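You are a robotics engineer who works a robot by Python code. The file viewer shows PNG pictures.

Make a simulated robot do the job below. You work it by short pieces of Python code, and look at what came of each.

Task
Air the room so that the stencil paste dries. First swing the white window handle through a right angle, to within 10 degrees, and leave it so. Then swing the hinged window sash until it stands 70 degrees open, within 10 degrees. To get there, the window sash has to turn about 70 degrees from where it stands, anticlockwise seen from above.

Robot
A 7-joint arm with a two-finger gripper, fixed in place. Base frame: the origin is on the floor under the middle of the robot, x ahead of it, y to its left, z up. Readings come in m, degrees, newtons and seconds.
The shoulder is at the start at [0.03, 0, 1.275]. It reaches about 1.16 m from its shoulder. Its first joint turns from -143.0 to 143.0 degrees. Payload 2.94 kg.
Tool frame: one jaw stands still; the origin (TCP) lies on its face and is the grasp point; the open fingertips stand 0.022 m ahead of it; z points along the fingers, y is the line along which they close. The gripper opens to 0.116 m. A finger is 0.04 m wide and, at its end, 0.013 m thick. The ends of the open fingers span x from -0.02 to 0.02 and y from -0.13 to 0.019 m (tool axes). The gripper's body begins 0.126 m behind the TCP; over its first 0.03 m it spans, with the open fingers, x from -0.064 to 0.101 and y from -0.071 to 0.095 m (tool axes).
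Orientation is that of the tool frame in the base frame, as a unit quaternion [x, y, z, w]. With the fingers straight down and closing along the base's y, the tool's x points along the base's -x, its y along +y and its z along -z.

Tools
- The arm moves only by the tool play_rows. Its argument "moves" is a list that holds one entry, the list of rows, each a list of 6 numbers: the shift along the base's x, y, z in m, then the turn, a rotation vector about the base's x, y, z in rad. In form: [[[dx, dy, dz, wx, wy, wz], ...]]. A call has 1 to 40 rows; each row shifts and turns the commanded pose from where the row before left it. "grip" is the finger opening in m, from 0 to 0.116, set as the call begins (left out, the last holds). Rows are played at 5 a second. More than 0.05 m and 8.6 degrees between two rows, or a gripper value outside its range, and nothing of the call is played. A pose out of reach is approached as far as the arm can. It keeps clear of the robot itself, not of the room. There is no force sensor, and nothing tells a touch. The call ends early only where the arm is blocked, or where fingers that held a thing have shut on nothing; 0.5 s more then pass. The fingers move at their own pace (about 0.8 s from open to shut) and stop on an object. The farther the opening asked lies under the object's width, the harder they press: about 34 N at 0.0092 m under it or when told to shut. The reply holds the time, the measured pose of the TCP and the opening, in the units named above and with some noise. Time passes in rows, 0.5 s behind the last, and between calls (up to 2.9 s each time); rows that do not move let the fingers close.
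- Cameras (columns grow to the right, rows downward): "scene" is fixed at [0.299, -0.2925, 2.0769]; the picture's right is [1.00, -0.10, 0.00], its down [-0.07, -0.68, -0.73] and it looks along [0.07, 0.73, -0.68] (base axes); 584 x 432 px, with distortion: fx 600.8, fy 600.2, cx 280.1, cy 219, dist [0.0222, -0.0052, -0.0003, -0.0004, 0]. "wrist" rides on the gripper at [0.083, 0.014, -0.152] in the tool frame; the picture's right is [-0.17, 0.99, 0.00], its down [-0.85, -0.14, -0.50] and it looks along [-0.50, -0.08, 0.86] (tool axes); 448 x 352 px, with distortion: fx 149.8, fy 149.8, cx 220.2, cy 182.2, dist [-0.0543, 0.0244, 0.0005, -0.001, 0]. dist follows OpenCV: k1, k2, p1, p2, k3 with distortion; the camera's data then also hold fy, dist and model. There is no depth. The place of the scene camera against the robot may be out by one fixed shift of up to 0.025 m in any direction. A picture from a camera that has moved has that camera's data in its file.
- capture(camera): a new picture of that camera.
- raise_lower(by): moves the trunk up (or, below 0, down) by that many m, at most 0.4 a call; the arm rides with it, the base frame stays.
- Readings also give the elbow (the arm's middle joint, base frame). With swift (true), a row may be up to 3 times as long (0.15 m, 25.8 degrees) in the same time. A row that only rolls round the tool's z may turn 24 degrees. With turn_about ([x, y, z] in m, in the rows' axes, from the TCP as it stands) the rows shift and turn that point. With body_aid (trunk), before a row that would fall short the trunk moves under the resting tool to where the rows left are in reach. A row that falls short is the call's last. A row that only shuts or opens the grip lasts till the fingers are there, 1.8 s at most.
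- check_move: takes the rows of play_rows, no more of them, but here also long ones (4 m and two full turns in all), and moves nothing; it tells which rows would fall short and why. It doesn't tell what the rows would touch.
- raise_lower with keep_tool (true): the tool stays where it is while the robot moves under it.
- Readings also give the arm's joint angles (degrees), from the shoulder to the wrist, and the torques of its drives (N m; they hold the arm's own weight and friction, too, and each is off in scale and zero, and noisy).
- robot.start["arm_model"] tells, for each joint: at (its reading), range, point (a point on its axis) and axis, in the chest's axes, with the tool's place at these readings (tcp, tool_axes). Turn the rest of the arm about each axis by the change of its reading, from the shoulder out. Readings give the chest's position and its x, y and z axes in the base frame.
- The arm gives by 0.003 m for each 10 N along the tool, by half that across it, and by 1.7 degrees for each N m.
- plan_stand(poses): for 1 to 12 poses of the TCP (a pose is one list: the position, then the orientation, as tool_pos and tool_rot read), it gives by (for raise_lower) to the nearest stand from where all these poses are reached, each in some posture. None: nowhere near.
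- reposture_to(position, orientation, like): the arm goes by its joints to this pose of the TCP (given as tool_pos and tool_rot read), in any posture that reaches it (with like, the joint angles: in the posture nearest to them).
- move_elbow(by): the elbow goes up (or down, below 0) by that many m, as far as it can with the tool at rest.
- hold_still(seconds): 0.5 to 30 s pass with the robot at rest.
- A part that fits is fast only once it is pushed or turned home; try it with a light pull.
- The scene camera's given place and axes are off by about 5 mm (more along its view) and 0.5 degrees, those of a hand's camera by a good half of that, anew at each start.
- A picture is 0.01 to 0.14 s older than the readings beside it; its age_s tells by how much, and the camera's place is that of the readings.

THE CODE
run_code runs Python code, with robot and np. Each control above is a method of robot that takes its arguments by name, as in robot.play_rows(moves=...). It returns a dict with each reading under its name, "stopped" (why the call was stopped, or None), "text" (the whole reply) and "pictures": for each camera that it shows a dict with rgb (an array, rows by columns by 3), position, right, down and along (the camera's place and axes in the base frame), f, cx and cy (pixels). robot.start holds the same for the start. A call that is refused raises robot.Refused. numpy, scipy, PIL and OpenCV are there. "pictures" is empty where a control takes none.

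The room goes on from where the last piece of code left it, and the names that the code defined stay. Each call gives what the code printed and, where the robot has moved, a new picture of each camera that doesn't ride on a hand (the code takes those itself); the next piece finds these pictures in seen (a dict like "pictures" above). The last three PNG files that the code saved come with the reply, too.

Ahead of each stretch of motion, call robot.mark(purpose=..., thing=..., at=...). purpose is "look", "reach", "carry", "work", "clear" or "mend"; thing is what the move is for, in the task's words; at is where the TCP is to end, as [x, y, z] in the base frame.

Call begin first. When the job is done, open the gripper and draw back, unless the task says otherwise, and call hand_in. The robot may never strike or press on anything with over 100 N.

Request:
begin()

```text
The code runs in /workdir/runs/start0.
time: 0.0
tool_pos: [0.1608, 0.3867, 1.5758]
tool_rot: [0.0, 1.0, 0.0, 0.0]
width: 0.1162
joint angles: [-56.9, 3.7, -6.6, 12.8, 14.5, 38.9, 66.1]
joint torques: [-1.79, -10.5, 4.42, -5.42, -0.04, 0.17, -0.05]
elbow: [0.0709, 0.1781, 1.8517]
trunk travel left (down, up): [-0.453, 0.037]
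chest position: [0.0005, 0.0011, 1.3592]
chest axes: [[1.0, 0.0002, -0.0005], [-0.0002, 1.0, -0.0012], [0.0005, 0.0012, 1.0]]
at 0 s; pictures: scene
```

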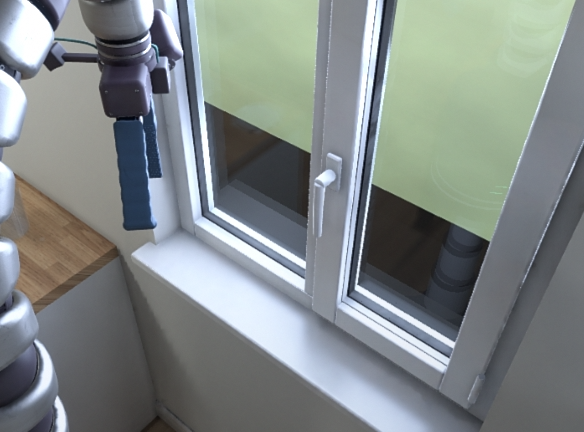

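```python
from PIL import Image
import json
s=robot.start
for k,v in s.items():
    if k not in('pictures','text'): print(k,v)
print(s['text'])
for k,p in s['pictures'].items():
    print(k,{a:b for a,b in p.items() if a!='rgb'})
w=robot.capture(camera='wrist')
p=w['pictures']['wrist']
print({a:b for a,b in p.items() if a!='rgb'})
W0=p
S0=robot.capture(camera='scene')['pictures']['scene']
Image.fromarray(p['rgb']).resize((1344,1056),Image.BICUBIC).save('w0.png')
Image.fromarray(S0['rgb']).resize((1460,1080),Image.BICUBIC).save('s0.png')
```

```text
stopped None
time 0.0
tool_pos [0.1608, 0.3867, 1.5758]
tool_rot [0.0, 1.0, 0.0, 0.0]
width 0.1162
joint angles [-56.9, 3.7, -6.6, 12.8, 14.5, 38.9, 66.1]
joint torques [-1.79, -10.5, 4.42, -5.42, -0.04, 0.17, -0.05]
elbow [0.0709, 0.1781, 1.8517]
trunk travel left (down, up) [-0.453, 0.037]
chest position [0.0005, 0.0011, 1.3592]
chest axes [[1.0, 0.0002, -0.0005], [-0.0002, 1.0, -0.0012], [0.0005, 0.0012, 1.0]]
arm_model {'at': [-56.88, 3.71, -6.59, 12.8, 14.5, 38.87, 66.07], 'range': [[-141.0, 141.0], [-24.0, 37.0], [-36.0, 36.0], [-17.0, 37.0], [-164.0, 164.0], [-39.0, 39.0], [-172.0, 172.0]], 'point': [[0.0293, -0.0016, -0.084], [0.0364, 0.0092, 0.1367], [0.0441, 0.0353, 0.2701], [0.0685, 0.1768, 0.4919], [0.0932, 0.2325, 0.5226], [0.1597, 0.3824, 0.4825], [0.1597, 0.3825, 0.4225]], 'axis': [[0.0005, 0.0012, -1.0], [-2.5126, 1.6391, 0.0007], [1.0724, 1.6441, -0.3833], [-3.3576, 1.9814, -0.8948], [0.3621, 0.8166, 0.4494], [-2.7424, 1.2162, -0.0001], [0.0006, 0.0014, -1.0]], 'slides': [False, False, False, False, False, False, False], 'tcp': [0.1599, 0.3827, 0.2195], 'tool_axes': [[-1.0, -0.0002, -0.0006], [-0.0002, 1.0, 0.0014], [0.0006, 0.0014, -1.0]]}
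time: 0.0
tool_pos: [0.1608, 0.3867, 1.5758]
tool_rot: [0.0, 1.0, 0.0, 0.0]
width: 0.1162
joint angles: [-56.9, 3.7, -6.6, 12.8, 14.5, 38.9, 66.1]
joint torques: [-1.79, -10.5, 4.42, -5.42, -0.04, 0.17, -0.05]
elbow: [0.0709, 0.1781, 1.8517]
trunk travel left (down, up): [-0.453, 0.037]
chest position: [0.0005, 0.0011, 1.3592]
chest axes: [[1.0, 0.0002, -0.0005], [-0.0002, 1.0, -0.0012], [0.0005, 0.0012, 1.0]]
scene {'position': array([ 0.299 , -0.2925,  2.0769]), 'right': array([ 0.9953, -0.0968,  0.    ]), 'down': array([-0.0662, -0.6806, -0.7296]), 'along': array([ 0.0706,  0.7262, -0.6838]), 'f': 600.8, 'cx': 280.1, 'cy': 219.0, 'fy': 600.2, 'dist': array([ 0.0222, -0.0052, -0.0003, -0.0004,  0.    ]), 'model': 'radial', 'age_s': 0.104}
wrist {'position': array([0.0774, 0.4028, 1.7281]), 'right': array([ 0.1654,  0.9862, -0.    ]), 'down': array([ 0.8537, -0.1431,  0.5007]), 'along': array([ 0.4938, -0.0829, -0.8656]), 'f': 149.8, 'cx': 220.2, 'cy': 182.2, 'fy': 149.8, 'dist': array([-0.0543,  0.0244,  0.0005, -0.001 ,  0.    ]), 'model': 'radial', 'age_s': 0.116}
{'position': array([0.0774, 0.4028, 1.7281]), 'right': array([ 0.1654,  0.9862, -0.    ]), 'down': array([ 0.8537, -0.1431,  0.5007]), 'along': array([ 0.4938, -0.0829, -0.8656]), 'f': 149.8, 'cx': 220.2, 'cy': 182.2, 'fy': 149.8, 'dist': array([-0.0543,  0.0244,  0.0005, -0.001 ,  0.    ]), 'model': 'radial', 'age_s': 0.116}
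at 0 s; pictures: w0.png, s0.png
```

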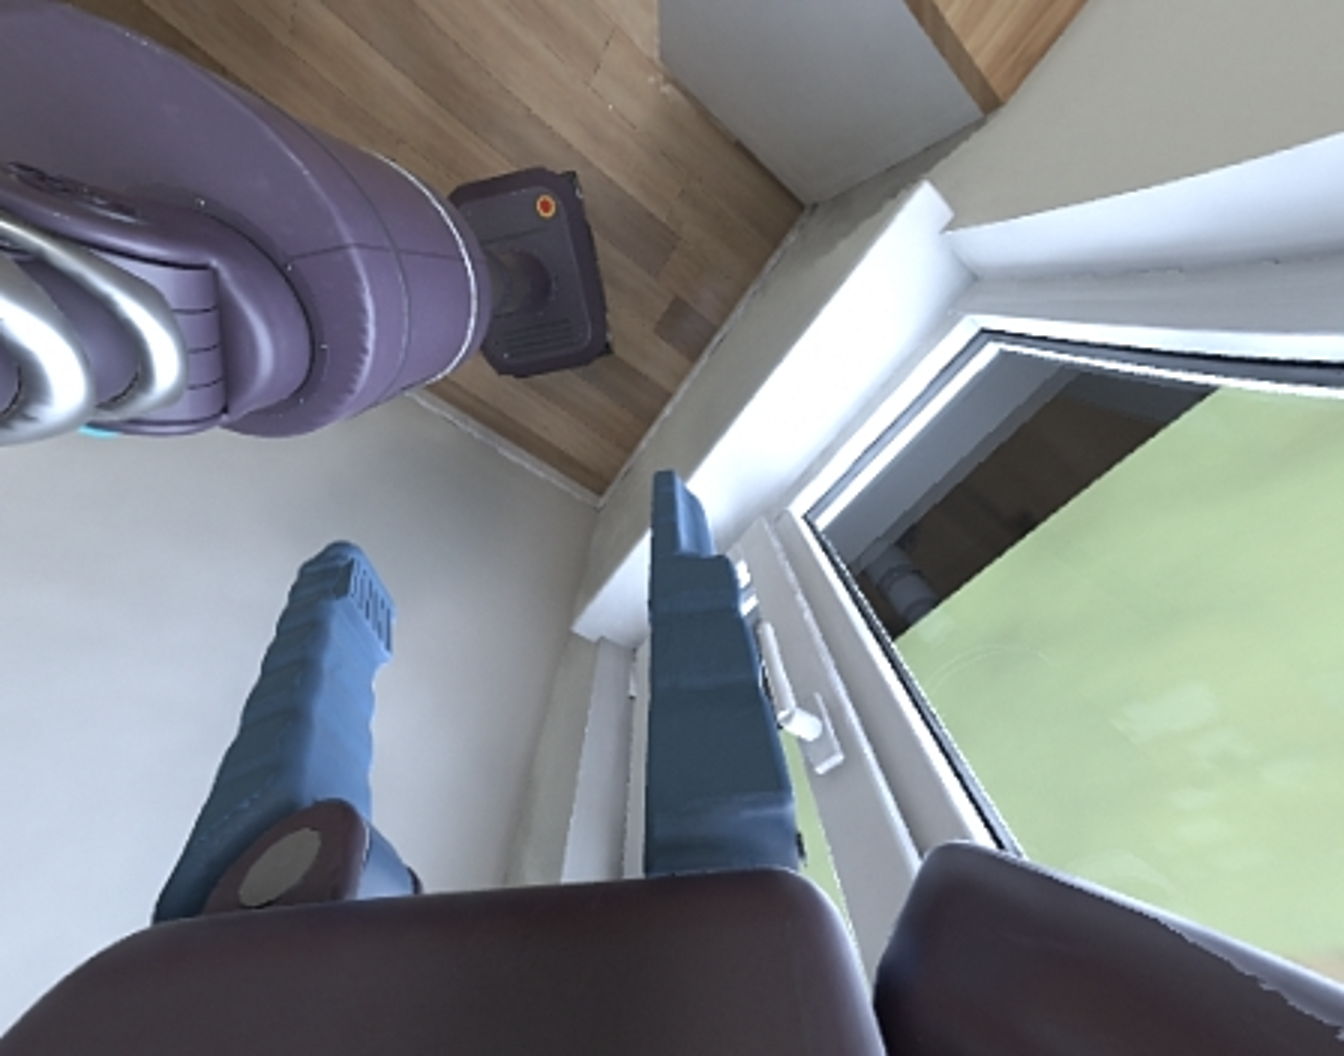

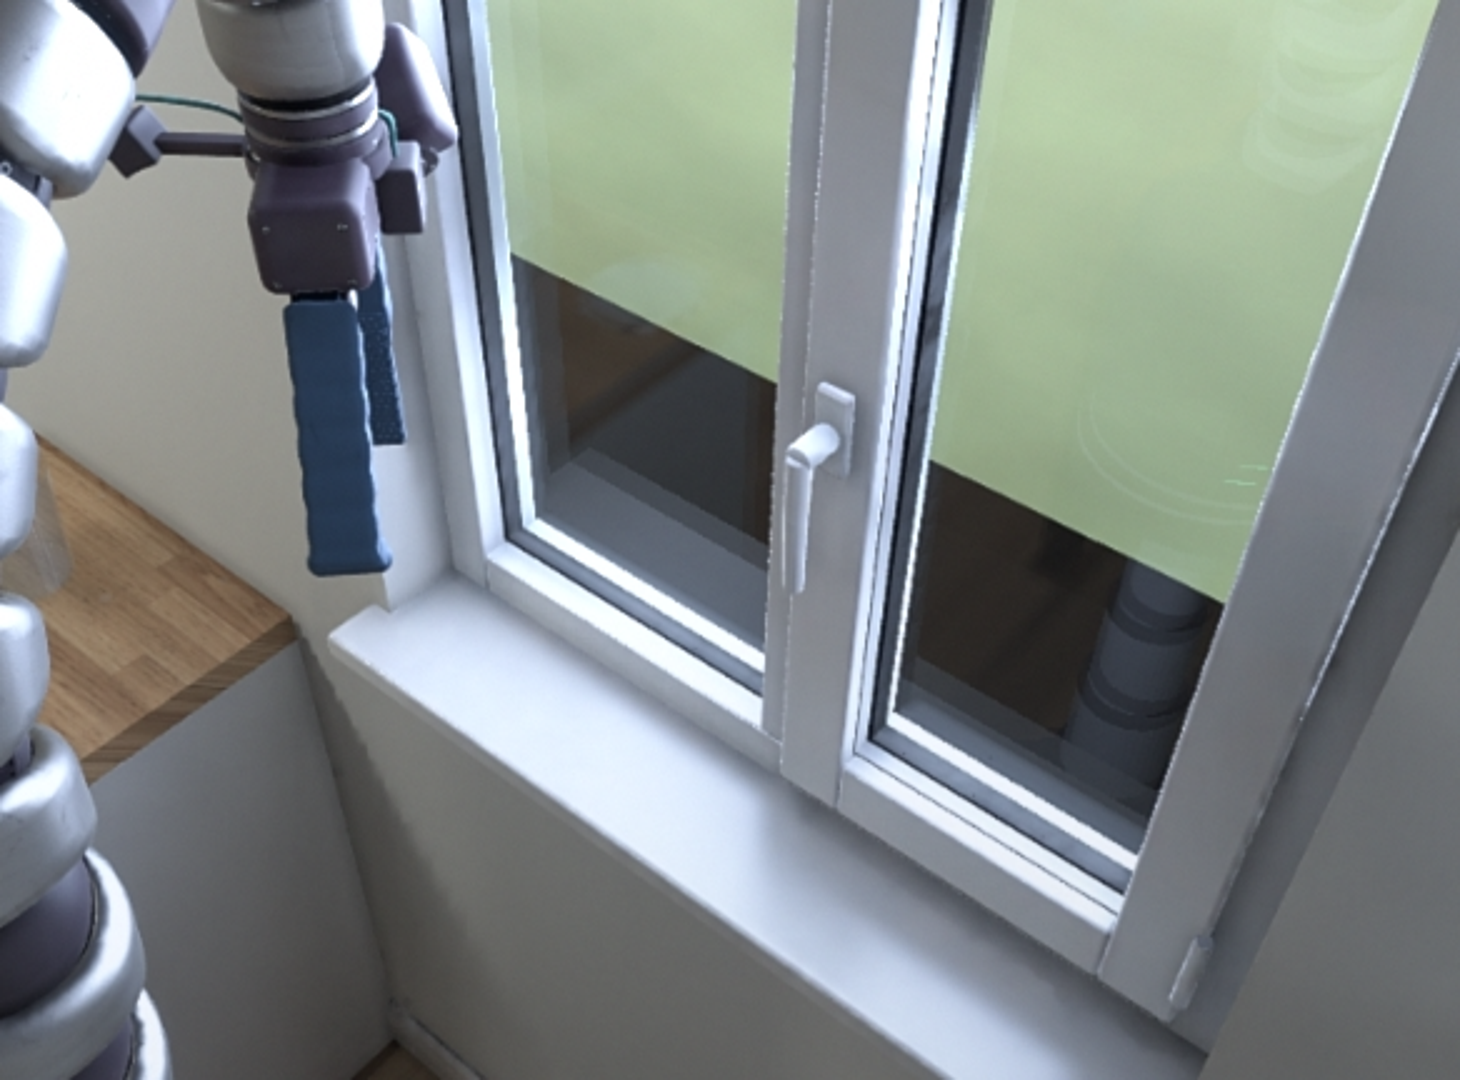

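```python
import cv2
from PIL import ImageDraw
from scipy.spatial.transform import Rotation as R
def cap(cam,n=6):
    ps=[robot.capture(camera=cam)['pictures'][cam] for i in range(n)]
    p=dict(ps[-1]); p['rgb']=np.mean([q['rgb'].astype(float) for q in ps],0).round().astype(np.uint8)
    for k in('position','right','down','along'): p[k]=np.mean([q[k] for q in ps],0)
    return p
def K(p): return np.array([[p['f'],0,p['cx']],[0,p['fy'],p['cy']],[0,0,1.]])
def RM(p): return np.array([p['right'],p['down'],p['along']])
def ray(p,uv):
    n=cv2.undistortPointsIter(np.array([[uv]],float),K(p),np.array(p['dist'],float),None,None,(3,100,1e-9))[0,0]
    d=RM(p).T@np.array([n[0],n[1],1.]); return np.array(p['position']),d/np.linalg.norm(d)
def proj(p,X):
    X=np.atleast_2d(np.array(X,float)); c=(X-p['position'])@RM(p).T
    return cv2.projectPoints(c,np.zeros(3),np.zeros(3),K(p),np.array(p['dist'],float))[0][:,0]
def tri(*obs):
    A=np.zeros((3,3));b=np.zeros(3);rs=[ray(p,uv) for p,uv in obs]
    for o,d in rs:
        M=np.eye(3)-np.outer(d,d);A+=M;b+=M@o
    X=np.linalg.solve(A,b)
    return X,[float(np.linalg.norm(np.cross(X-o,d))) for o,d in rs]
def onplane(p,uv,P,n):
    o,d=ray(p,uv);n=np.array(n,float);return o+d*((np.array(P)-o)@n)/(d@n)
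def crop(p,box,name,sc=None,pts=None,gamma=1.0,step=10):
    x0,y0,x1,y1=box
    sc=sc or int(1100/max(x1-x0,y1-y0))
    a=p['rgb'][y0:y1,x0:x1]
    a=((a/255.)**gamma*255).astype(np.uint8)
    im=Image.fromarray(a).resize(((x1-x0)*sc,(y1-y0)*sc),Image.BICUBIC)
    d=ImageDraw.Draw(im)
    for x in range(-(-x0//step)*step,x1,step):
        X=(x-x0+.5)*sc;d.line([X,0,X,8],fill=(255,0,0));d.text((X+2,8),str(x),fill=(255,0,0))
        for y in range(-(-y0//step)*step,y1,step):
            Y=(y-y0+.5)*sc;d.ellipse([X-1,Y-1,X+1,Y+1],fill=(255,0,0))
    for y in range(-(-y0//step)*step,y1,step):
        Y=(y-y0+.5)*sc;d.line([0,Y,8,Y],fill=(255,0,0));d.text((10,Y-5),str(y),fill=(255,0,0))
    if pts is not None:
        for u,v in pts:
            X=(u-x0+.5)*sc;Y=(v-y0+.5)*sc;d.ellipse([X-2,Y-2,X+2,Y+2],fill=(0,255,0))
    im.save(name)
S0=cap('scene');W0=cap('wrist')
crop(S0,(280,140,380,250),'a.png')
crop(W0,(225,170,305,270),'b.png',gamma=1.8)
crop(W0,(170,190,230,300),'c.png',gamma=1.3)
```

```text
at 0 s; pictures: a.png, b.png, c.png
```

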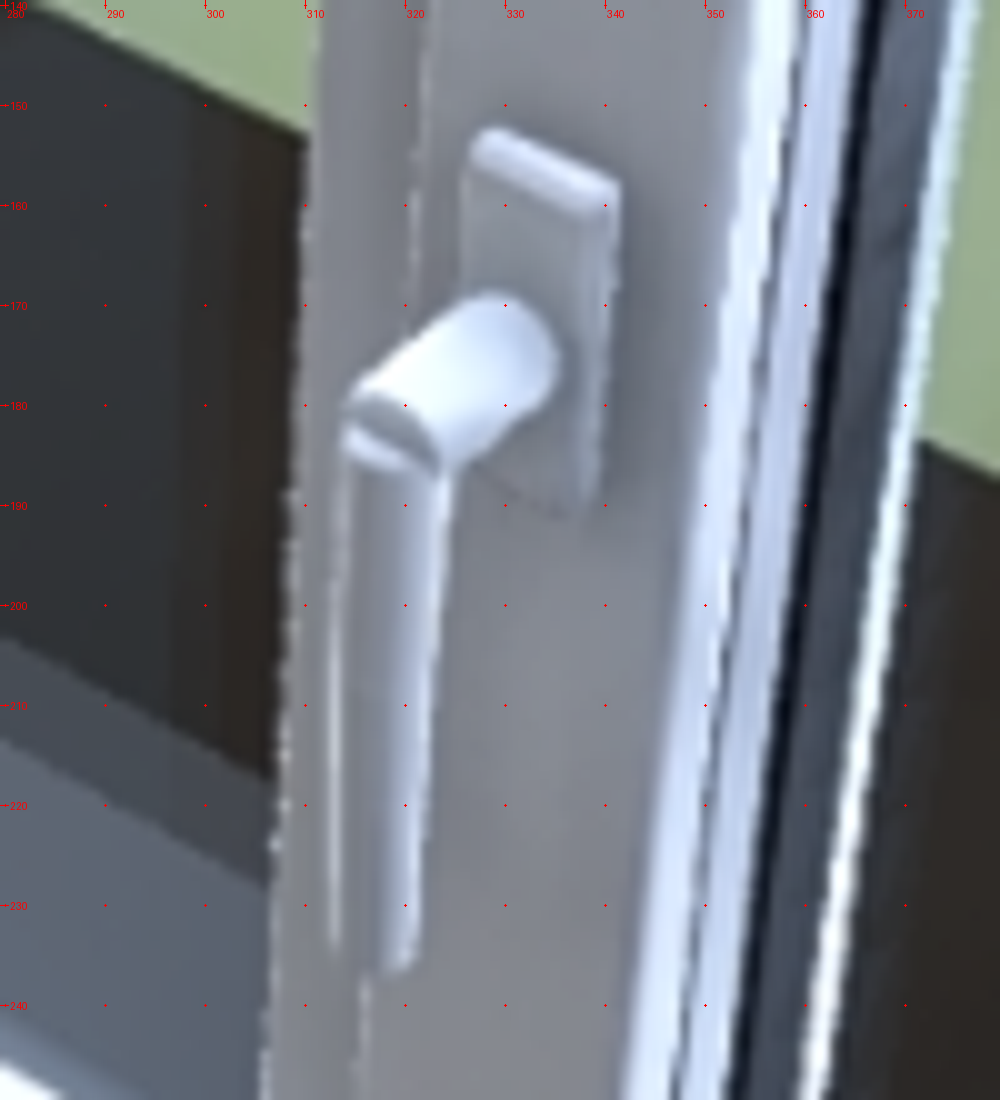

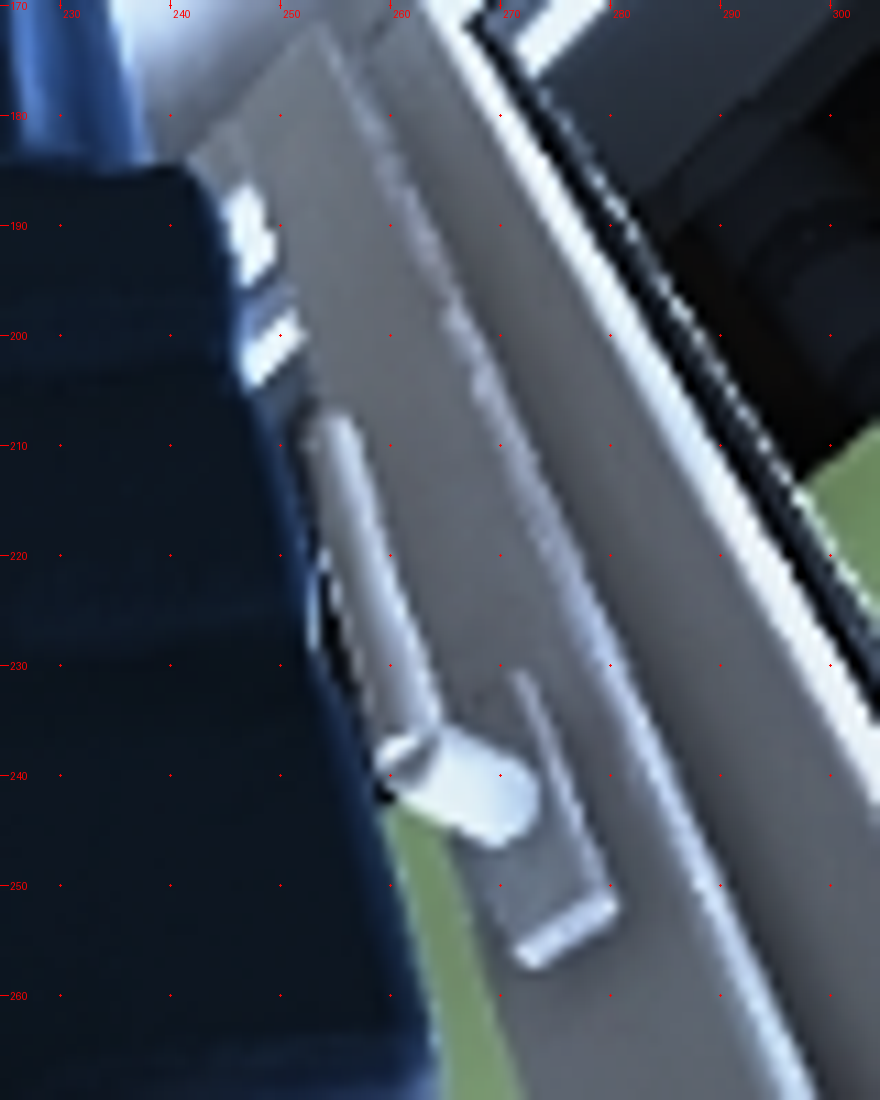

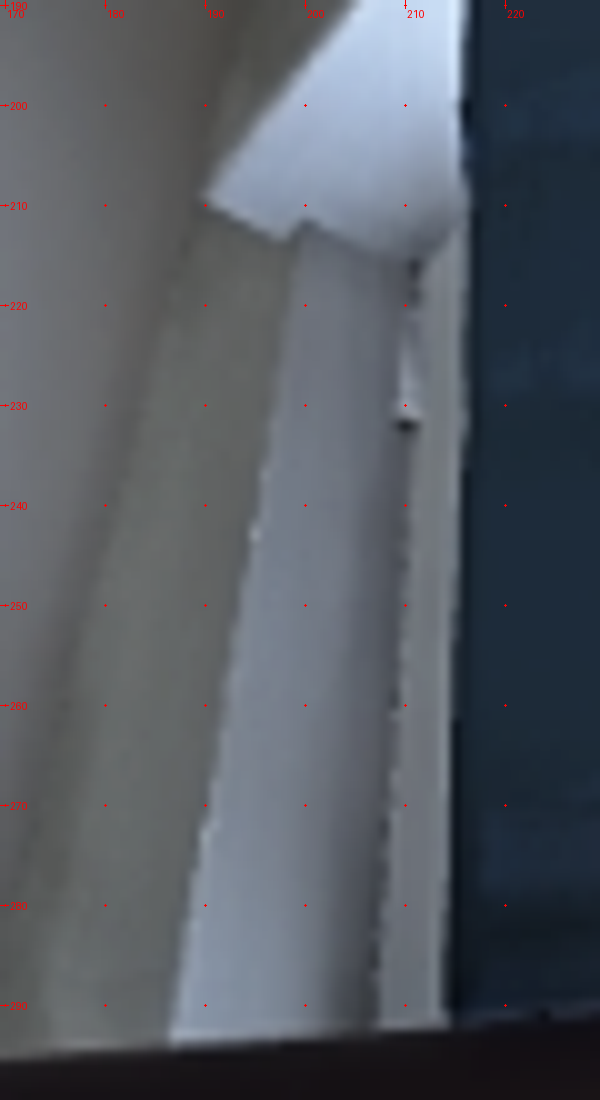

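```python
crop(S0,(410,320,520,432),'a.png',gamma=.8)
crop(S0,(100,170,230,290),'b.png')
crop(W0,(290,20,380,130),'c.png',gamma=2)
```

```text
at 0 s; pictures: a.png, b.png, c.png
```

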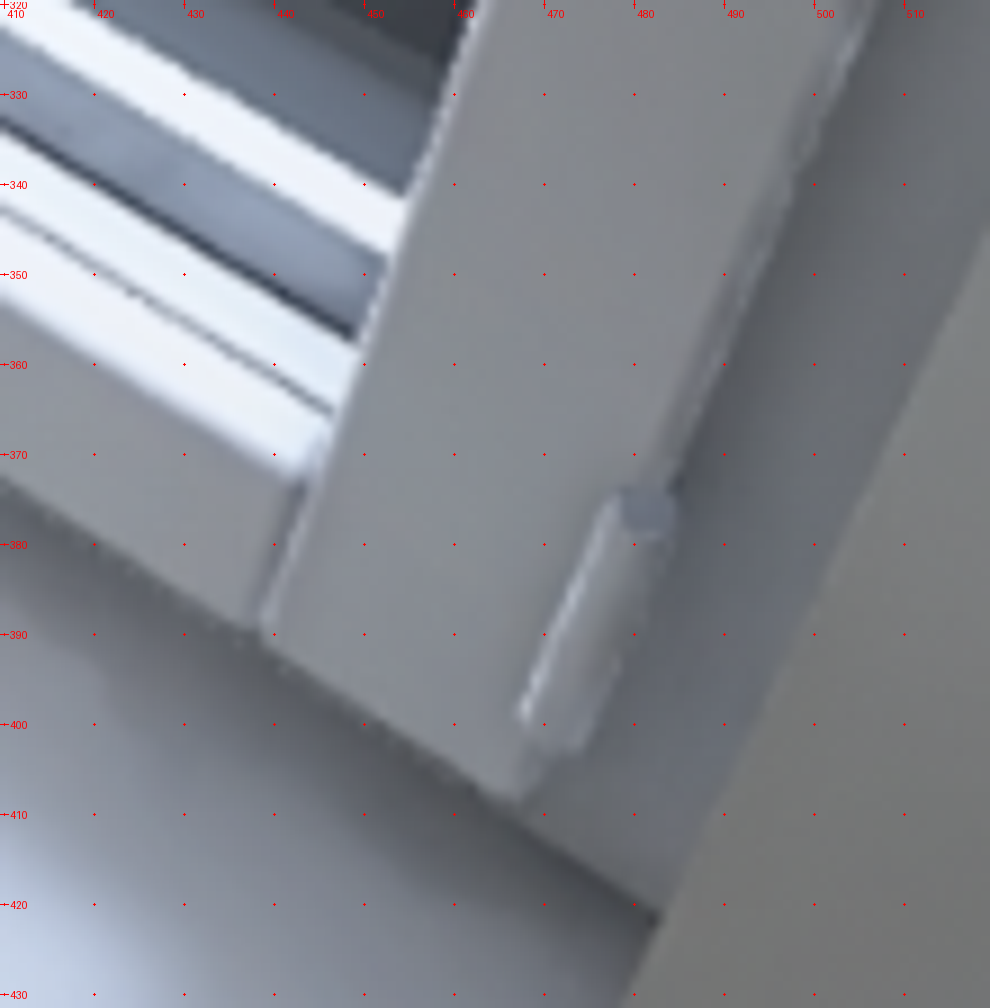

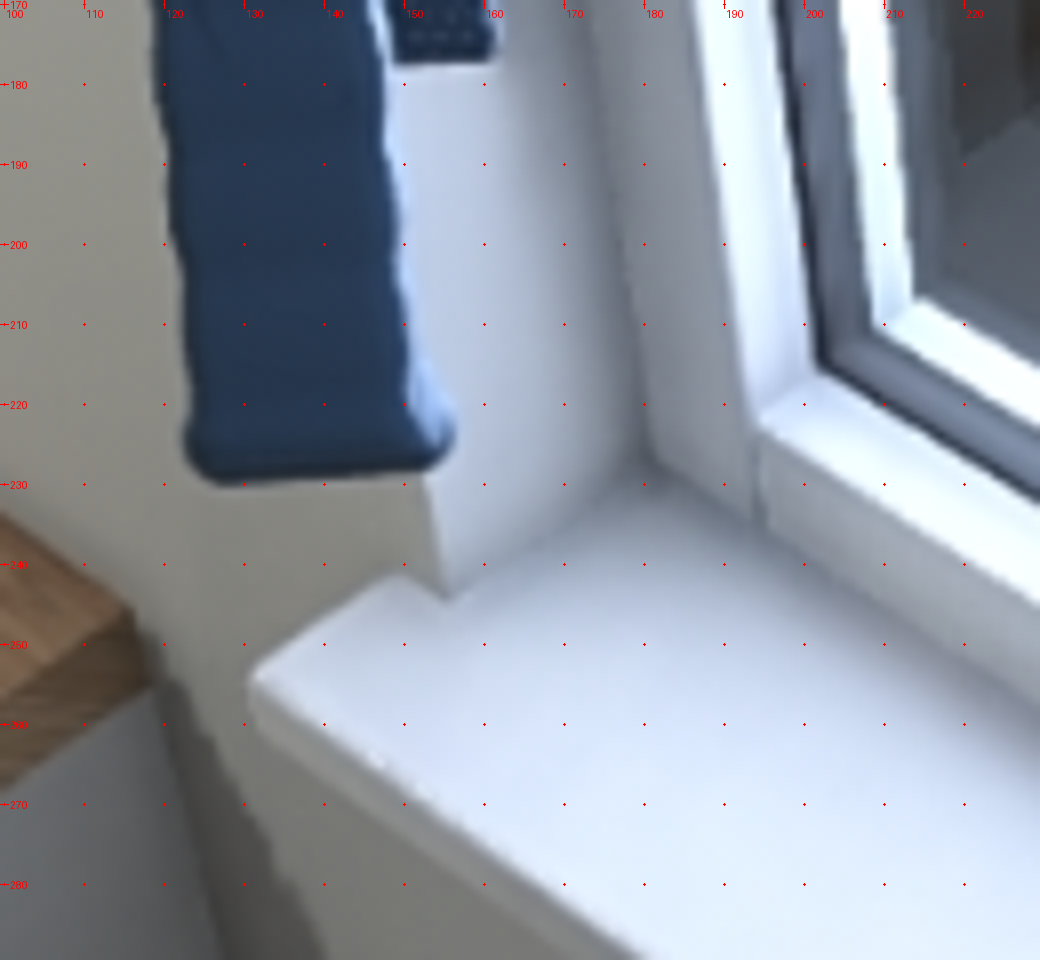

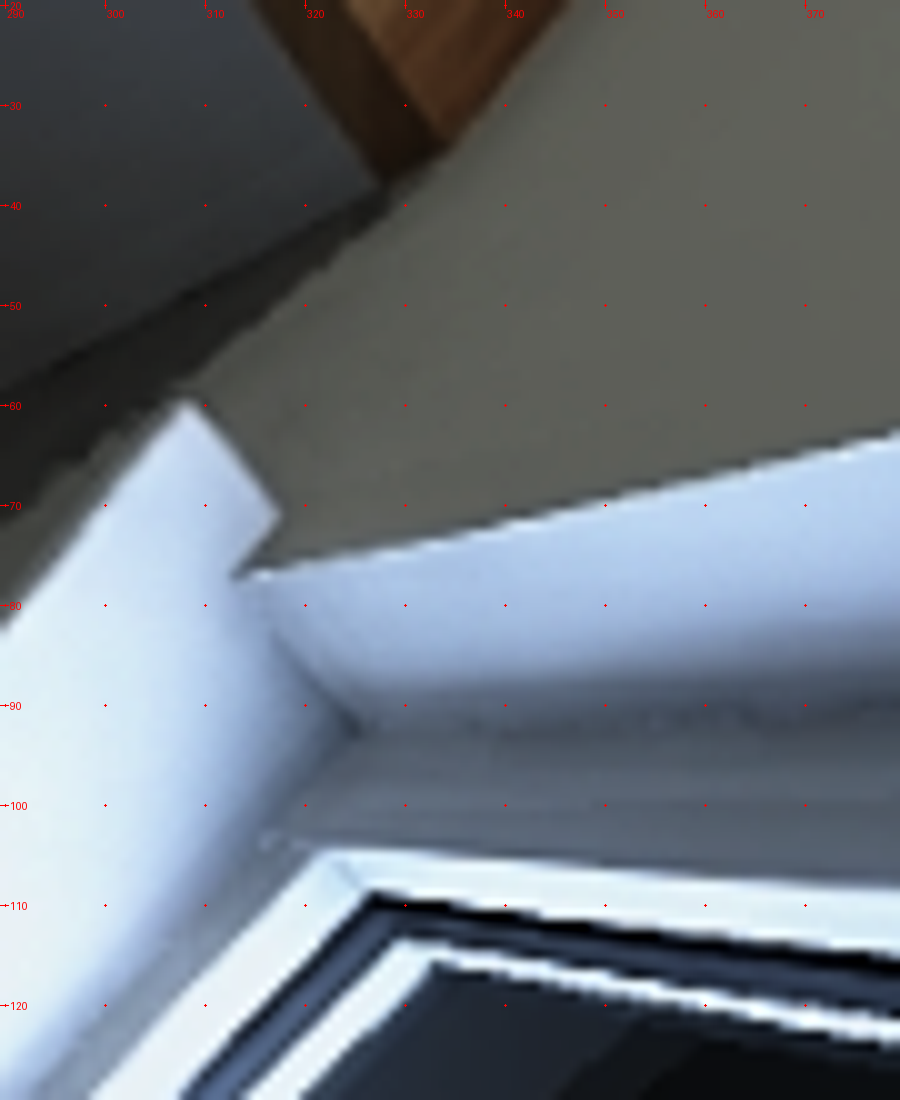

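```python
np.set_printoptions(precision=4,suppress=True)
M={'plate_top':((334,156.8),(276,254)),
'lever_top':((317.5,184.5),(260.5,237.8)),
'neck_front_top':((319,179.3),(262.6,240.7)),
'lever_tip':((317,235.5),(254.3,207.5)),
'hinge_top':((481.3,376),(210,231.5)),
'sill_c':((131,254),(308,59.3)),
'sill_c2':((149,241.3),(317.5,71)),
'sill_c3':((155.5,244.5),(312.5,77)),
'sill_c4':((181,227),(325.5,92.5)),
'fr':((194,222),(321,104.3)),
'fr2':((201.5,216),(326.5,108.5)),
'fr3':((213.7,206.5),(333,115.5)),
'counter':((116,246),(334.5,34.5)),
'counter2':((118,254.5),(327.5,38.3)),
'sash_bl':((312.5,310),(253.5,172.5)),
}
for k,(a,b) in M.items(): print(k,*tri((S0,a),(W0,b)))
tp=np.array(s['tool_pos']);Rt=R.from_quat(s['tool_rot'])
pts=[tp+Rt.apply(v) for v in [(-.02,-.13,.022),(.02,-.13,.022),(-.02,-.116,.022),(-.02,0,.022),(.02,0,.022),(.083,.014,-.152)]]
print(proj(S0,pts))
crop(S0,(30,30,200,250),'a.png',pts=proj(S0,pts))
crop(W0,(80,130,280,300),'b.png',pts=proj(W0,pts[:-1]))
```

```text
plate_top [0.4654 0.4898 1.477 ] [0.0032796868100847614, 0.003279686810084957]
lever_top [0.4341 0.4569 1.445 ] [0.0014452724818834512, 0.0014452724818832233]
neck_front_top [0.4369 0.4607 1.453 ] [0.0016671296667866828, 0.0016671296667867444]
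lever_tip [0.4387 0.4667 1.3133] [0.001674645475475388, 0.0016746454754755227]
hinge_top [0.6989 0.2444 1.1634] [0.003395824941733329, 0.0033958249417334464]
sill_c [0.0147 0.7763 0.9798] [0.013378651532324015, 0.013378651532323977]
sill_c2 [0.0573 0.8257 0.9705] [0.011290484156629348, 0.011290484156629574]
sill_c3 [0.0759 0.8039 0.9784] [0.011733238758694498, 0.01173323875869452]
sill_c4 [0.1407 0.8771 0.9645] [0.008541417595171586, 0.008541417595171416]
fr [0.1802 0.8326 1.0197] [0.009650631882051517, 0.009650631882051553]
fr2 [0.2004 0.864  1.011 ] [0.007628115839360215, 0.0076281158393602996]
fr3 [0.2336 0.8985 1.0109] [0.006606121554236923, 0.006606121554236712]
counter [-0.0639  0.9429  0.8473] [0.013881651152994192, 0.013881651152994128]
counter2 [-0.0602  0.9266  0.8288] [0.01400383434470711, 0.014003834344707132]
sash_bl [0.4472 0.5173 1.0333] [0.0022350984219291522, 0.0022350984219290685]
[[142.7453 231.5964]
 [109.9762 233.7837]
 [143.5136 223.8762]
 [149.1344 167.0692]
 [120.0806 168.7593]
 [ 41.2027  50.8051]]
at 0 s; pictures: a.png, b.png
```

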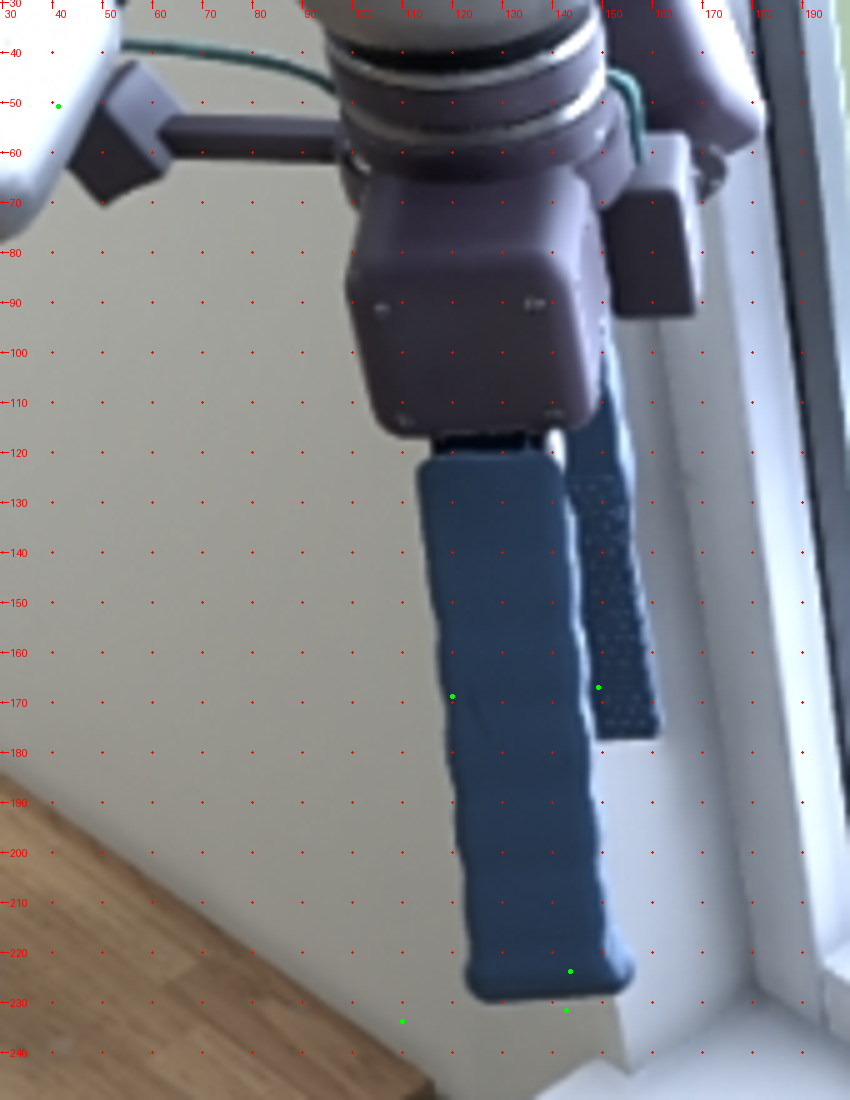

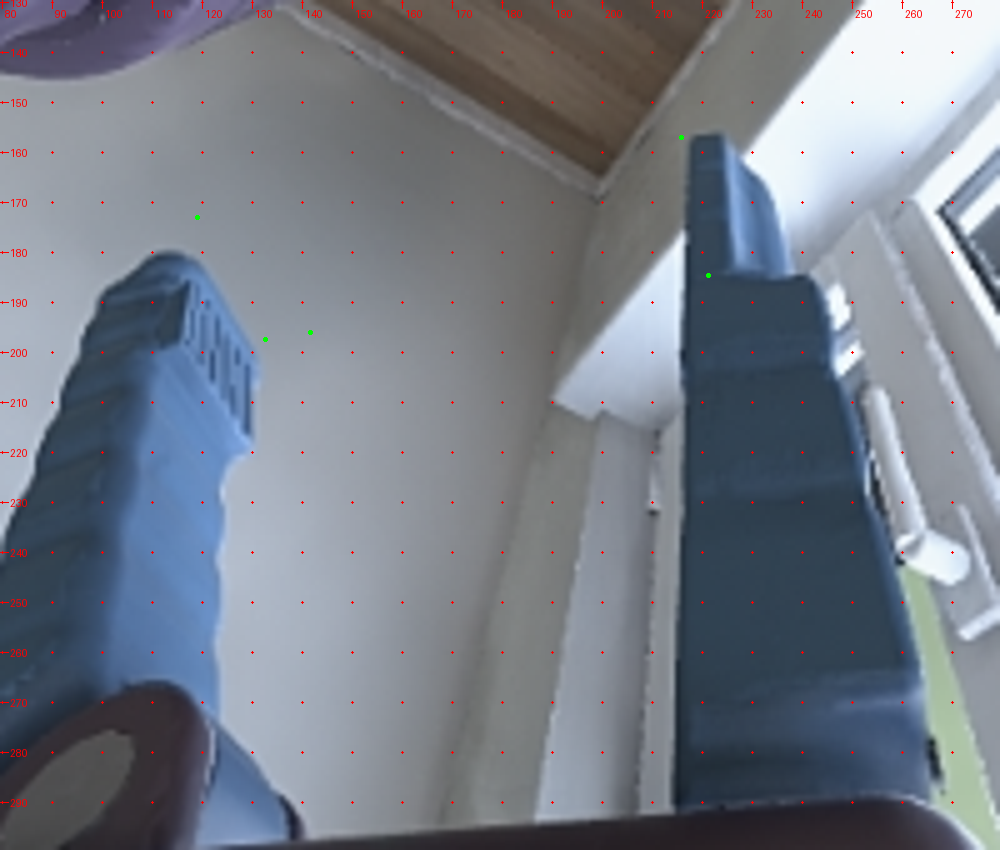

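```python
from scipy.optimize import least_squares
def adj(p,dt,dr):
    q=dict(p);r=R.from_rotvec(dr)
    q['position']=np.array(p['position'])+dt
    for k in('right','down','along'):q[k]=r.apply(p[k])
    return q
names=list(M)
X0=np.array([tri((S0,a),(W0,b))[0] for a,b in M.values()])
def res(x):
    S=adj(S0,x[0:3],x[3:6]);W=adj(W0,x[6:9],x[9:12]);X=x[12:].reshape(-1,3);D=dict(zip(names,X))
    r=[x[0:3]/.014,x[3:6]/.006,x[6:9]/.002,x[9:12]/.004]
    r.append((proj(S,X)-np.array([m[0] for m in M.values()])).ravel()/.9)
    r.append((proj(W,X)-np.array([m[1] for m in M.values()])).ravel()/.6)
    r.append((proj(S,pts[3])[0]-(161.5,177.4))/1.5)
    r.append((proj(W,pts[4])[0]-(217.3,156.5))/1.)
    r.append([(D['sill_c'][2]-D[k][2])/.001 for k in('sill_c2','sill_c3','sill_c4')])
    r.append((D['lever_top']-D['lever_tip'])[:2]/.003)
    return np.concatenate(r)
o=least_squares(res,np.r_[np.zeros(12),X0.ravel()],loss='soft_l1')
print(o.x[:12],o.cost)
D=dict(zip(names,o.x[12:].reshape(-1,3)))
for k in D:print(k,D[k])
Sa=adj(S0,o.x[:3],o.x[3:6]);Wa=adj(W0,o.x[6:9],o.x[9:12])
up=[0,0,1]
def az(a,b):d=b-a;return np.degrees(np.arctan2(d[1],d[0]))
for nm,uv in dict(corner=(199.5,165.5),wall_r=(141,131),wall_w=(264,71),cab=(268.5,68.5),cab2=(220,20)).items(): print(nm,onplane(Wa,uv,[0,0,0],up))
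print('sill r',onplane(Wa,(190,209.5),D['sill_c'],up),onplane(Wa,(197.5,213.7),D['sill_c'],up),onplane(Wa,(200,211.5),D['sill_c'],up))
print(az(onplane(Wa,(308,59.3),D['sill_c'],up),onplane(Wa,(190,209.5),D['sill_c'],up)))
print(az(onplane(Sa,(131,254),D['sill_c'],up),onplane(Sa,(379,431),D['sill_c'],up)))
print(az(onplane(Sa,(312.5,310),D['sill_c'],up),onplane(Sa,(466,408.5),D['sill_c'],up)))
crop(S0,(280,250,400,350),'a.png')
```

```text
[-0.0061  0.0035  0.0174 -0.0022  0.0114  0.006   0.0003 -0.0012  0.0001
  0.0004 -0.0022 -0.002 ] 8.140903055328444
plate_top [0.4453 0.4844 1.4942]
lever_top [0.4154 0.4537 1.4628]
neck_front_top [0.4173 0.4564 1.4714]
lever_tip [0.4175 0.4592 1.3392]
hinge_top [0.679  0.2467 1.182 ]
sill_c [0.0108 0.745  1.0342]
sill_c2 [0.0522 0.7849 1.0341]
sill_c3 [0.0691 0.7697 1.0342]
sill_c4 [0.1304 0.828  1.0341]
fr [0.1675 0.789  1.0832]
fr2 [0.186  0.8159 1.0776]
fr3 [0.2168 0.846  1.0795]
counter [-0.0632  0.8986  0.9126]
counter2 [-0.0605  0.8854  0.8922]
sash_bl [0.4249 0.5072 1.0669]
corner [ 0.7857  0.0191 -0.    ]
wall_r [ 0.2587 -0.5344  0.    ]
wall_w [-0.067   0.8503  0.    ]
cab [-0.0799  0.8931  0.    ]
cab2 [-0.4764  0.4966  0.    ]
sill r [0.6323 0.1238 1.0342] [0.6722 0.1602 1.0342] [0.6575 0.1795 1.0342]
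-44.93027114834632
-45.23537347870694
-45.24535123082572
at 0 s; pictures: a.png
```

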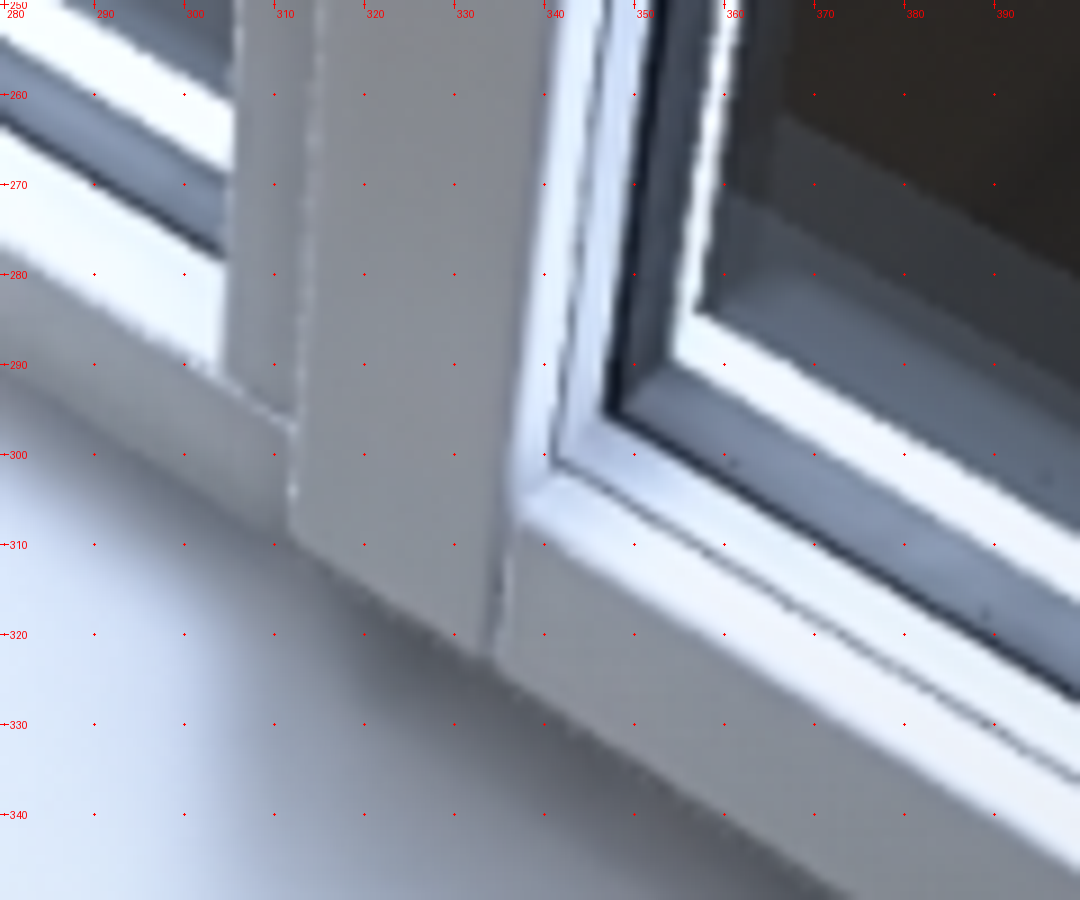

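```python
am=s['arm_model'];AT=np.array(am['at']);RG=np.array(am['range']);PT=np.array(am['point']);AX=np.array(am['axis'])
CH=np.array(s['chest position']);CA=np.array(s['chest axes']).T
def fk(q,dz=0,full=False):
    Rm=np.eye(3);t=np.zeros(3);P=[]
    for i in range(7):
        P.append(Rm@PT[i]+t)
        r=R.from_rotvec(AX[i]*np.radians(q[i]-AT[i])).as_matrix()
        t=t+Rm@(PT[i]-r@PT[i]);Rm=Rm@r
    c=CH+[0,0,dz]
    p=CA@(Rm@np.array(am['tcp'])+t)+c;Ro=CA@Rm@np.array(am['tool_axes']).T
    if full:return p,Ro,np.array(P)@CA.T+c
    return p,Ro
print(fk(AT))
MID=RG.mean(1);HW=(RG[:,1]-RG[:,0])/2
def ik(p,Rr,q0,dz):
    def f(q):
        a,b=fk(q,dz)
        return np.r_[(a-p)*1000,R.from_matrix(b@Rr.as_matrix().T).as_rotvec()*300,(q-q0)*np.linalg.norm(AX,axis=1)*.01,((q-MID)/HW)**3*.3]
    o=least_squares(f,np.clip(q0,RG[:,0]+.01,RG[:,1]-.01),bounds=(RG[:,0],RG[:,1]),max_nfev=40)
    return o.x,np.linalg.norm(o.fun[:6])
Z=np.array([0,0,1.])
def setwin(a):
    global U,N
    a=np.radians(a);U=np.array([np.cos(a),np.sin(a),0]);N=np.cross(Z,U)
setwin(-45.1)
def B(u,n,z):return u*U+n*N+z*Z
def UN(p):p=np.array(p);return np.array([p@U,p@N,p@Z]).T
def gr(al):
    a=np.radians(al);z=N*np.cos(a)-Z*np.sin(a);y=-U;return R.from_matrix(np.array([np.cross(y,z),y,z]).T)
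def rot(pose,c,ax,deg):
    r=R.from_rotvec(ax*np.radians(deg));return c+r.apply(pose[0]-c),r*pose[1]
def lin(a,b,n):
    w=(b[1]*a[1].inv()).as_rotvec()
    return [(a[0]+(b[0]-a[0])*t,R.from_rotvec(w*t)*a[1]) for t in np.arange(1,n+1)/n]
for k in D:print(k,UN(D[k]))
HA=B(-.028,.618,1.459);HI=B(.305,.655,0)
def path(al,L=.07):
    g=(HA-Z*L-U*.01,gr(al));pre=(g[0]-g[1].apply([0,0,.08]),g[1])
    P=lin((tp,Rt),pre,6)+[g]
    P+=[rot(g,HA,-N,d) for d in(22,45,68,90)]
    h=P[-1]
    P+=[rot(h,HI,Z,d) for d in range(10,71,10)]
    e=P[-1];P.append((e[0]-e[1].apply([0,0,.08]),e[1]))
    return P
for al in(25,35,45):
  for dz in(0,-.15,-.3,-.4):
    q=AT.copy();Q=[];E=[];um=[]
    for p_,r_ in path(al):
        q,e=ik(p_,r_,q,dz);Q.append(q);E.append(e);um.append(UN(fk(q,dz,True)[2])[:,0].max())
    Q=np.array(Q)
    print(al,dz,'err',np.round(max(E[:6]),1),np.round(max(E[6:]),1),'use',np.abs((Q[5:]-MID)/HW).max(0).round(2),'umax',round(max(um),3))
```

```text
(array([0.1604, 0.3841, 1.5782]), array([[-1.    , -0.0004,  0.0001],
       [-0.0004,  1.    ,  0.0002],
       [-0.0001,  0.0002, -1.    ]]))
plate_top [-0.0288  0.6573  1.4942]
lever_top [-0.0282  0.6145  1.4628]
neck_front_top [-0.0287  0.6177  1.4714]
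lever_tip [-0.0306  0.6199  1.3392]
hinge_top [0.3045 0.6551 1.182 ]
sill_c [-0.5201  0.5336  1.0342]
sill_c2 [-0.5191  0.591   1.0341]
sill_c3 [-0.4964  0.5923  1.0342]
sill_c4 [-0.4945  0.6769  1.0341]
fr [-0.4406  0.6756  1.0832]
fr2 [-0.4466  0.7077  1.0776]
fr3 [-0.4462  0.7507  1.0795]
counter [-0.6811  0.5895  0.9126]
counter2 [-0.6698  0.5822  0.8922]
sash_bl [-0.0594  0.659   1.0669]
25 0 err 0.0 1.4 use [0.32 0.42 1.   0.83 0.48 1.   0.5 ] umax 0.492
25 -0.15 err 46.3 0.0 use [0.37 0.25 1.   0.85 0.52 0.97 0.48] umax 0.492
25 -0.3 err 142.5 0.0 use [0.46 0.26 0.89 0.7  0.57 0.92 0.17] umax 0.492
25 -0.4 err 206.6 0.0 use [0.49 0.34 0.36 0.63 0.7  0.9  0.19] umax 0.492
35 0 err 0.0 372.9 use [0.38 1.   1.   1.   0.62 1.   1.  ] umax 0.056
35 -0.15 err 52.8 81.6 use [0.59 0.49 1.   1.   0.92 0.99 0.46] umax 0.447
35 -0.3 err 149.1 0.0 use [0.46 0.29 0.89 0.73 0.56 0.85 0.17] umax 0.447
35 -0.4 err 213.4 0.0 use [0.42 0.4  0.5  0.64 0.75 0.8  0.19] umax 0.447
45 0 err 0.0 331.2 use [0.39 1.   1.   1.   0.54 1.   1.  ] umax 0.067
45 -0.15 err 59.3 84.7 use [0.62 0.56 1.   1.   0.85 0.99 0.64] umax 0.395
45 -0.3 err 155.7 0.0 use [0.43 0.31 0.91 0.75 0.53 0.79 0.18] umax 0.395
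45 -0.4 err 220.1 5.7 use [0.37 0.43 0.61 0.67 0.76 1.   0.23] umax 0.395
at 0 s; pictures: none, as the robot has not moved
```

```python
def rows_of(cur,poses):
    out=[]
    for p in poses:
        out.append([float(v) for v in np.r_[p[0]-cur[0],(p[1]*cur[1].inv()).as_rotvec()]]);cur=p
    return out
def ease(n):
    t=np.arange(1,n+1)/n;return t*t*(3-2*t)
def lin_e(a,b,n):
    w=(b[1]*a[1].inv()).as_rotvec()
    return [(a[0]+(b[0]-a[0])*t,R.from_rotvec(w*t)*a[1]) for t in ease(n)]
def pl(p):return [float(v) for v in np.r_[p[0],p[1].as_quat()]]
AL=35
P=path(AL)
print(robot.plan_stand(poses=[pl(p) for p in [P[5],P[6],P[8]]+P[10:]])['text'])
g=P[6];pre=(g[0]-g[1].apply([0,0,.08])-U*.012,g[1])
rw=rows_of((tp,Rt),lin_e((tp,Rt),pre,14))
print(np.abs(rw).max(0),np.degrees(np.linalg.norm(np.array(rw)[:,3:],axis=1)).max())
print(robot.check_move(moves=[rw])['text'])
q=AT.copy()
for p_,r_ in lin((tp,Rt),pre,6):
    q,e=ik(p_,r_,q,0);print(q.round(0),round(e,1),UN(fk(q,0,True)[2])[[3,5]].round(2).tolist())
for dz in(-.1,-.2,-.3,-.35):
    q,e=ik(*pre,q,dz);print(dz,q.round(0),round(e,1))
for p_,r_ in P[6:]:
    q,e=ik(p_,r_,q,dz);print(q.round(0),round(e,1),UN(fk(q,dz,True)[2])[[3,5]].round(2).tolist(),UN(p_).round(2))
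```

```text
by: -0.3
[0.0208 0.0041 0.015  0.04   0.0967 0.0768] 7.435468502890845
every row is in reach
[-57.   3.  -8.  15.  10.  34.  57.] 0.0 [[-0.09, 0.16, 1.85], [-0.16, 0.37, 1.81]]
[-58.   3.  -9.  18.   8.  28.  50.] 0.0 [[-0.1, 0.15, 1.85], [-0.15, 0.36, 1.78]]
[-58.   3. -10.  20.   5.  21.  43.] 0.0 [[-0.1, 0.15, 1.85], [-0.13, 0.35, 1.74]]
[-57.   4. -10.  23.   3.  14.  38.] 0.0 [[-0.11, 0.17, 1.84], [-0.11, 0.34, 1.69]]
[-55.   6. -11.  25.  -0.   6.  34.] 0.0 [[-0.11, 0.21, 1.82], [-0.08, 0.34, 1.64]]
[-50.   8. -13.  27.  -2.  -2.  30.] 0.0 [[-0.12, 0.26, 1.78], [-0.05, 0.34, 1.59]]
-0.1 [-54.   4.  -7.  25.  -9.   5.  26.] 0.0
-0.2 [-57.   1.  -3.  21. -10.  14.  19.] 0.0
-0.3 [-58.  -0.  -1.  15. -10.  22.  14.] 0.0
-0.35 [-58.   0.  -1.  11. -10.  26.  11.] 0.0
[-56.   3.   0.  11. -10.  24.   9.] 0.0 [[-0.01, 0.18, 1.51], [-0.04, 0.4, 1.54]] [-0.04  0.62  1.39]
[-55.   4.  -4.  12. -18.  24.   2.] 0.0 [[-0.05, 0.18, 1.51], [-0.07, 0.4, 1.53]] [-0.01  0.62  1.39]
[-54.   4.  -9.  13. -27.  22.  -4.] 0.0 [[-0.09, 0.18, 1.49], [-0.09, 0.4, 1.51]] [0.01 0.62 1.4 ]
[-50.   4. -15.  15. -35.  20.  -7.] 0.0 [[-0.13, 0.18, 1.47], [-0.11, 0.4, 1.48]] [0.03 0.62 1.42]
[-45.   4. -22.  17. -43.  17.  -7.] 0.0 [[-0.16, 0.18, 1.44], [-0.11, 0.4, 1.45]] [0.04 0.62 1.45]
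[-42.   0. -24.  21. -37.   9.  -7.] 0.0 [[-0.16, 0.14, 1.45], [-0.06, 0.33, 1.45]] [0.05 0.57 1.45]
[-37.  -2. -21.  24. -34.   1. -15.] 0.0 [[-0.14, 0.11, 1.47], [0.0, 0.28, 1.45]] [0.07 0.53 1.45]
[-32.  -3. -14.  27. -41.  -6. -22.] 0.0 [[-0.09, 0.09, 1.51], [0.07, 0.23, 1.45]] [0.1  0.49 1.45]
[-23.  -3.  -6.  28. -56. -11. -25.] 0.0 [[-0.02, 0.08, 1.53], [0.15, 0.2, 1.45]] [0.13 0.46 1.45]
[-13.  -2.   0.  28. -74. -16. -24.] 0.0 [[0.05, 0.08, 1.54], [0.23, 0.18, 1.45]] [0.16 0.43 1.45]
[ -5.   1.   4.  26. -90. -21. -20.] 0.0 [[0.12, 0.09, 1.52], [0.32, 0.17, 1.45]] [0.21 0.41 1.45]
[  -2.    4.    7.   22. -102.  -26.  -12.] 0.0 [[0.19, 0.12, 1.49], [0.4, 0.18, 1.45]] [0.25 0.4  1.45]
[   6.    5.   10.   20. -109.  -30.   -8.] 0.0 [[0.22, 0.09, 1.48], [0.45, 0.11, 1.45]] [0.3  0.33 1.45]
at 0 s; pictures: scene
```

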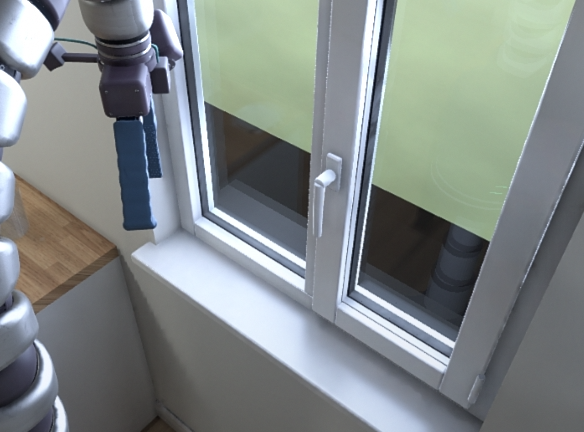

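```python
AL=40
g=(HA-Z*.07-U*.01,gr(AL));pre=(g[0]-g[1].apply([0,0,.075])-U*.012,g[1])
robot.mark(purpose='reach',thing='white window handle',at=[float(v) for v in g[0]])
r=robot.raise_lower(by=-0.32);print(r['text'])
def pose(r):return (np.array(r['tool_pos']),R.from_quat(r['tool_rot']))
W1=cap('wrist');S1=cap('scene');T1=pose(r)
rw=rows_of(T1,lin_e(T1,pre,14))
print(robot.check_move(moves=[rw])['text'])
Image.fromarray(W1['rgb']).resize((1344,1056),Image.BICUBIC).save('w.png')
```

```text
time: 4.3
tool_pos: [0.1613, 0.3866, 1.2574]
tool_rot: [0.0, 1.0, 0.0, 0.0]
width: 0.1162
joint angles: [-57.0, 3.8, -6.5, 12.7, 14.3, 39.0, 66.2]
joint torques: [-1.54, -10.99, 4.48, -5.29, -0.06, 0.07, -0.02]
elbow: [0.0711, 0.1767, 1.531]
trunk travel left (down, up): [-0.133, 0.357]
chest position: [0.001, 0.0012, 1.0385]
chest axes: [[1.0, 0.0, -0.0005], [0.0, 1.0, -0.0012], [0.0005, 0.0012, 1.0]]
every row is in reach
at 4 s; pictures: scene, w.png
```

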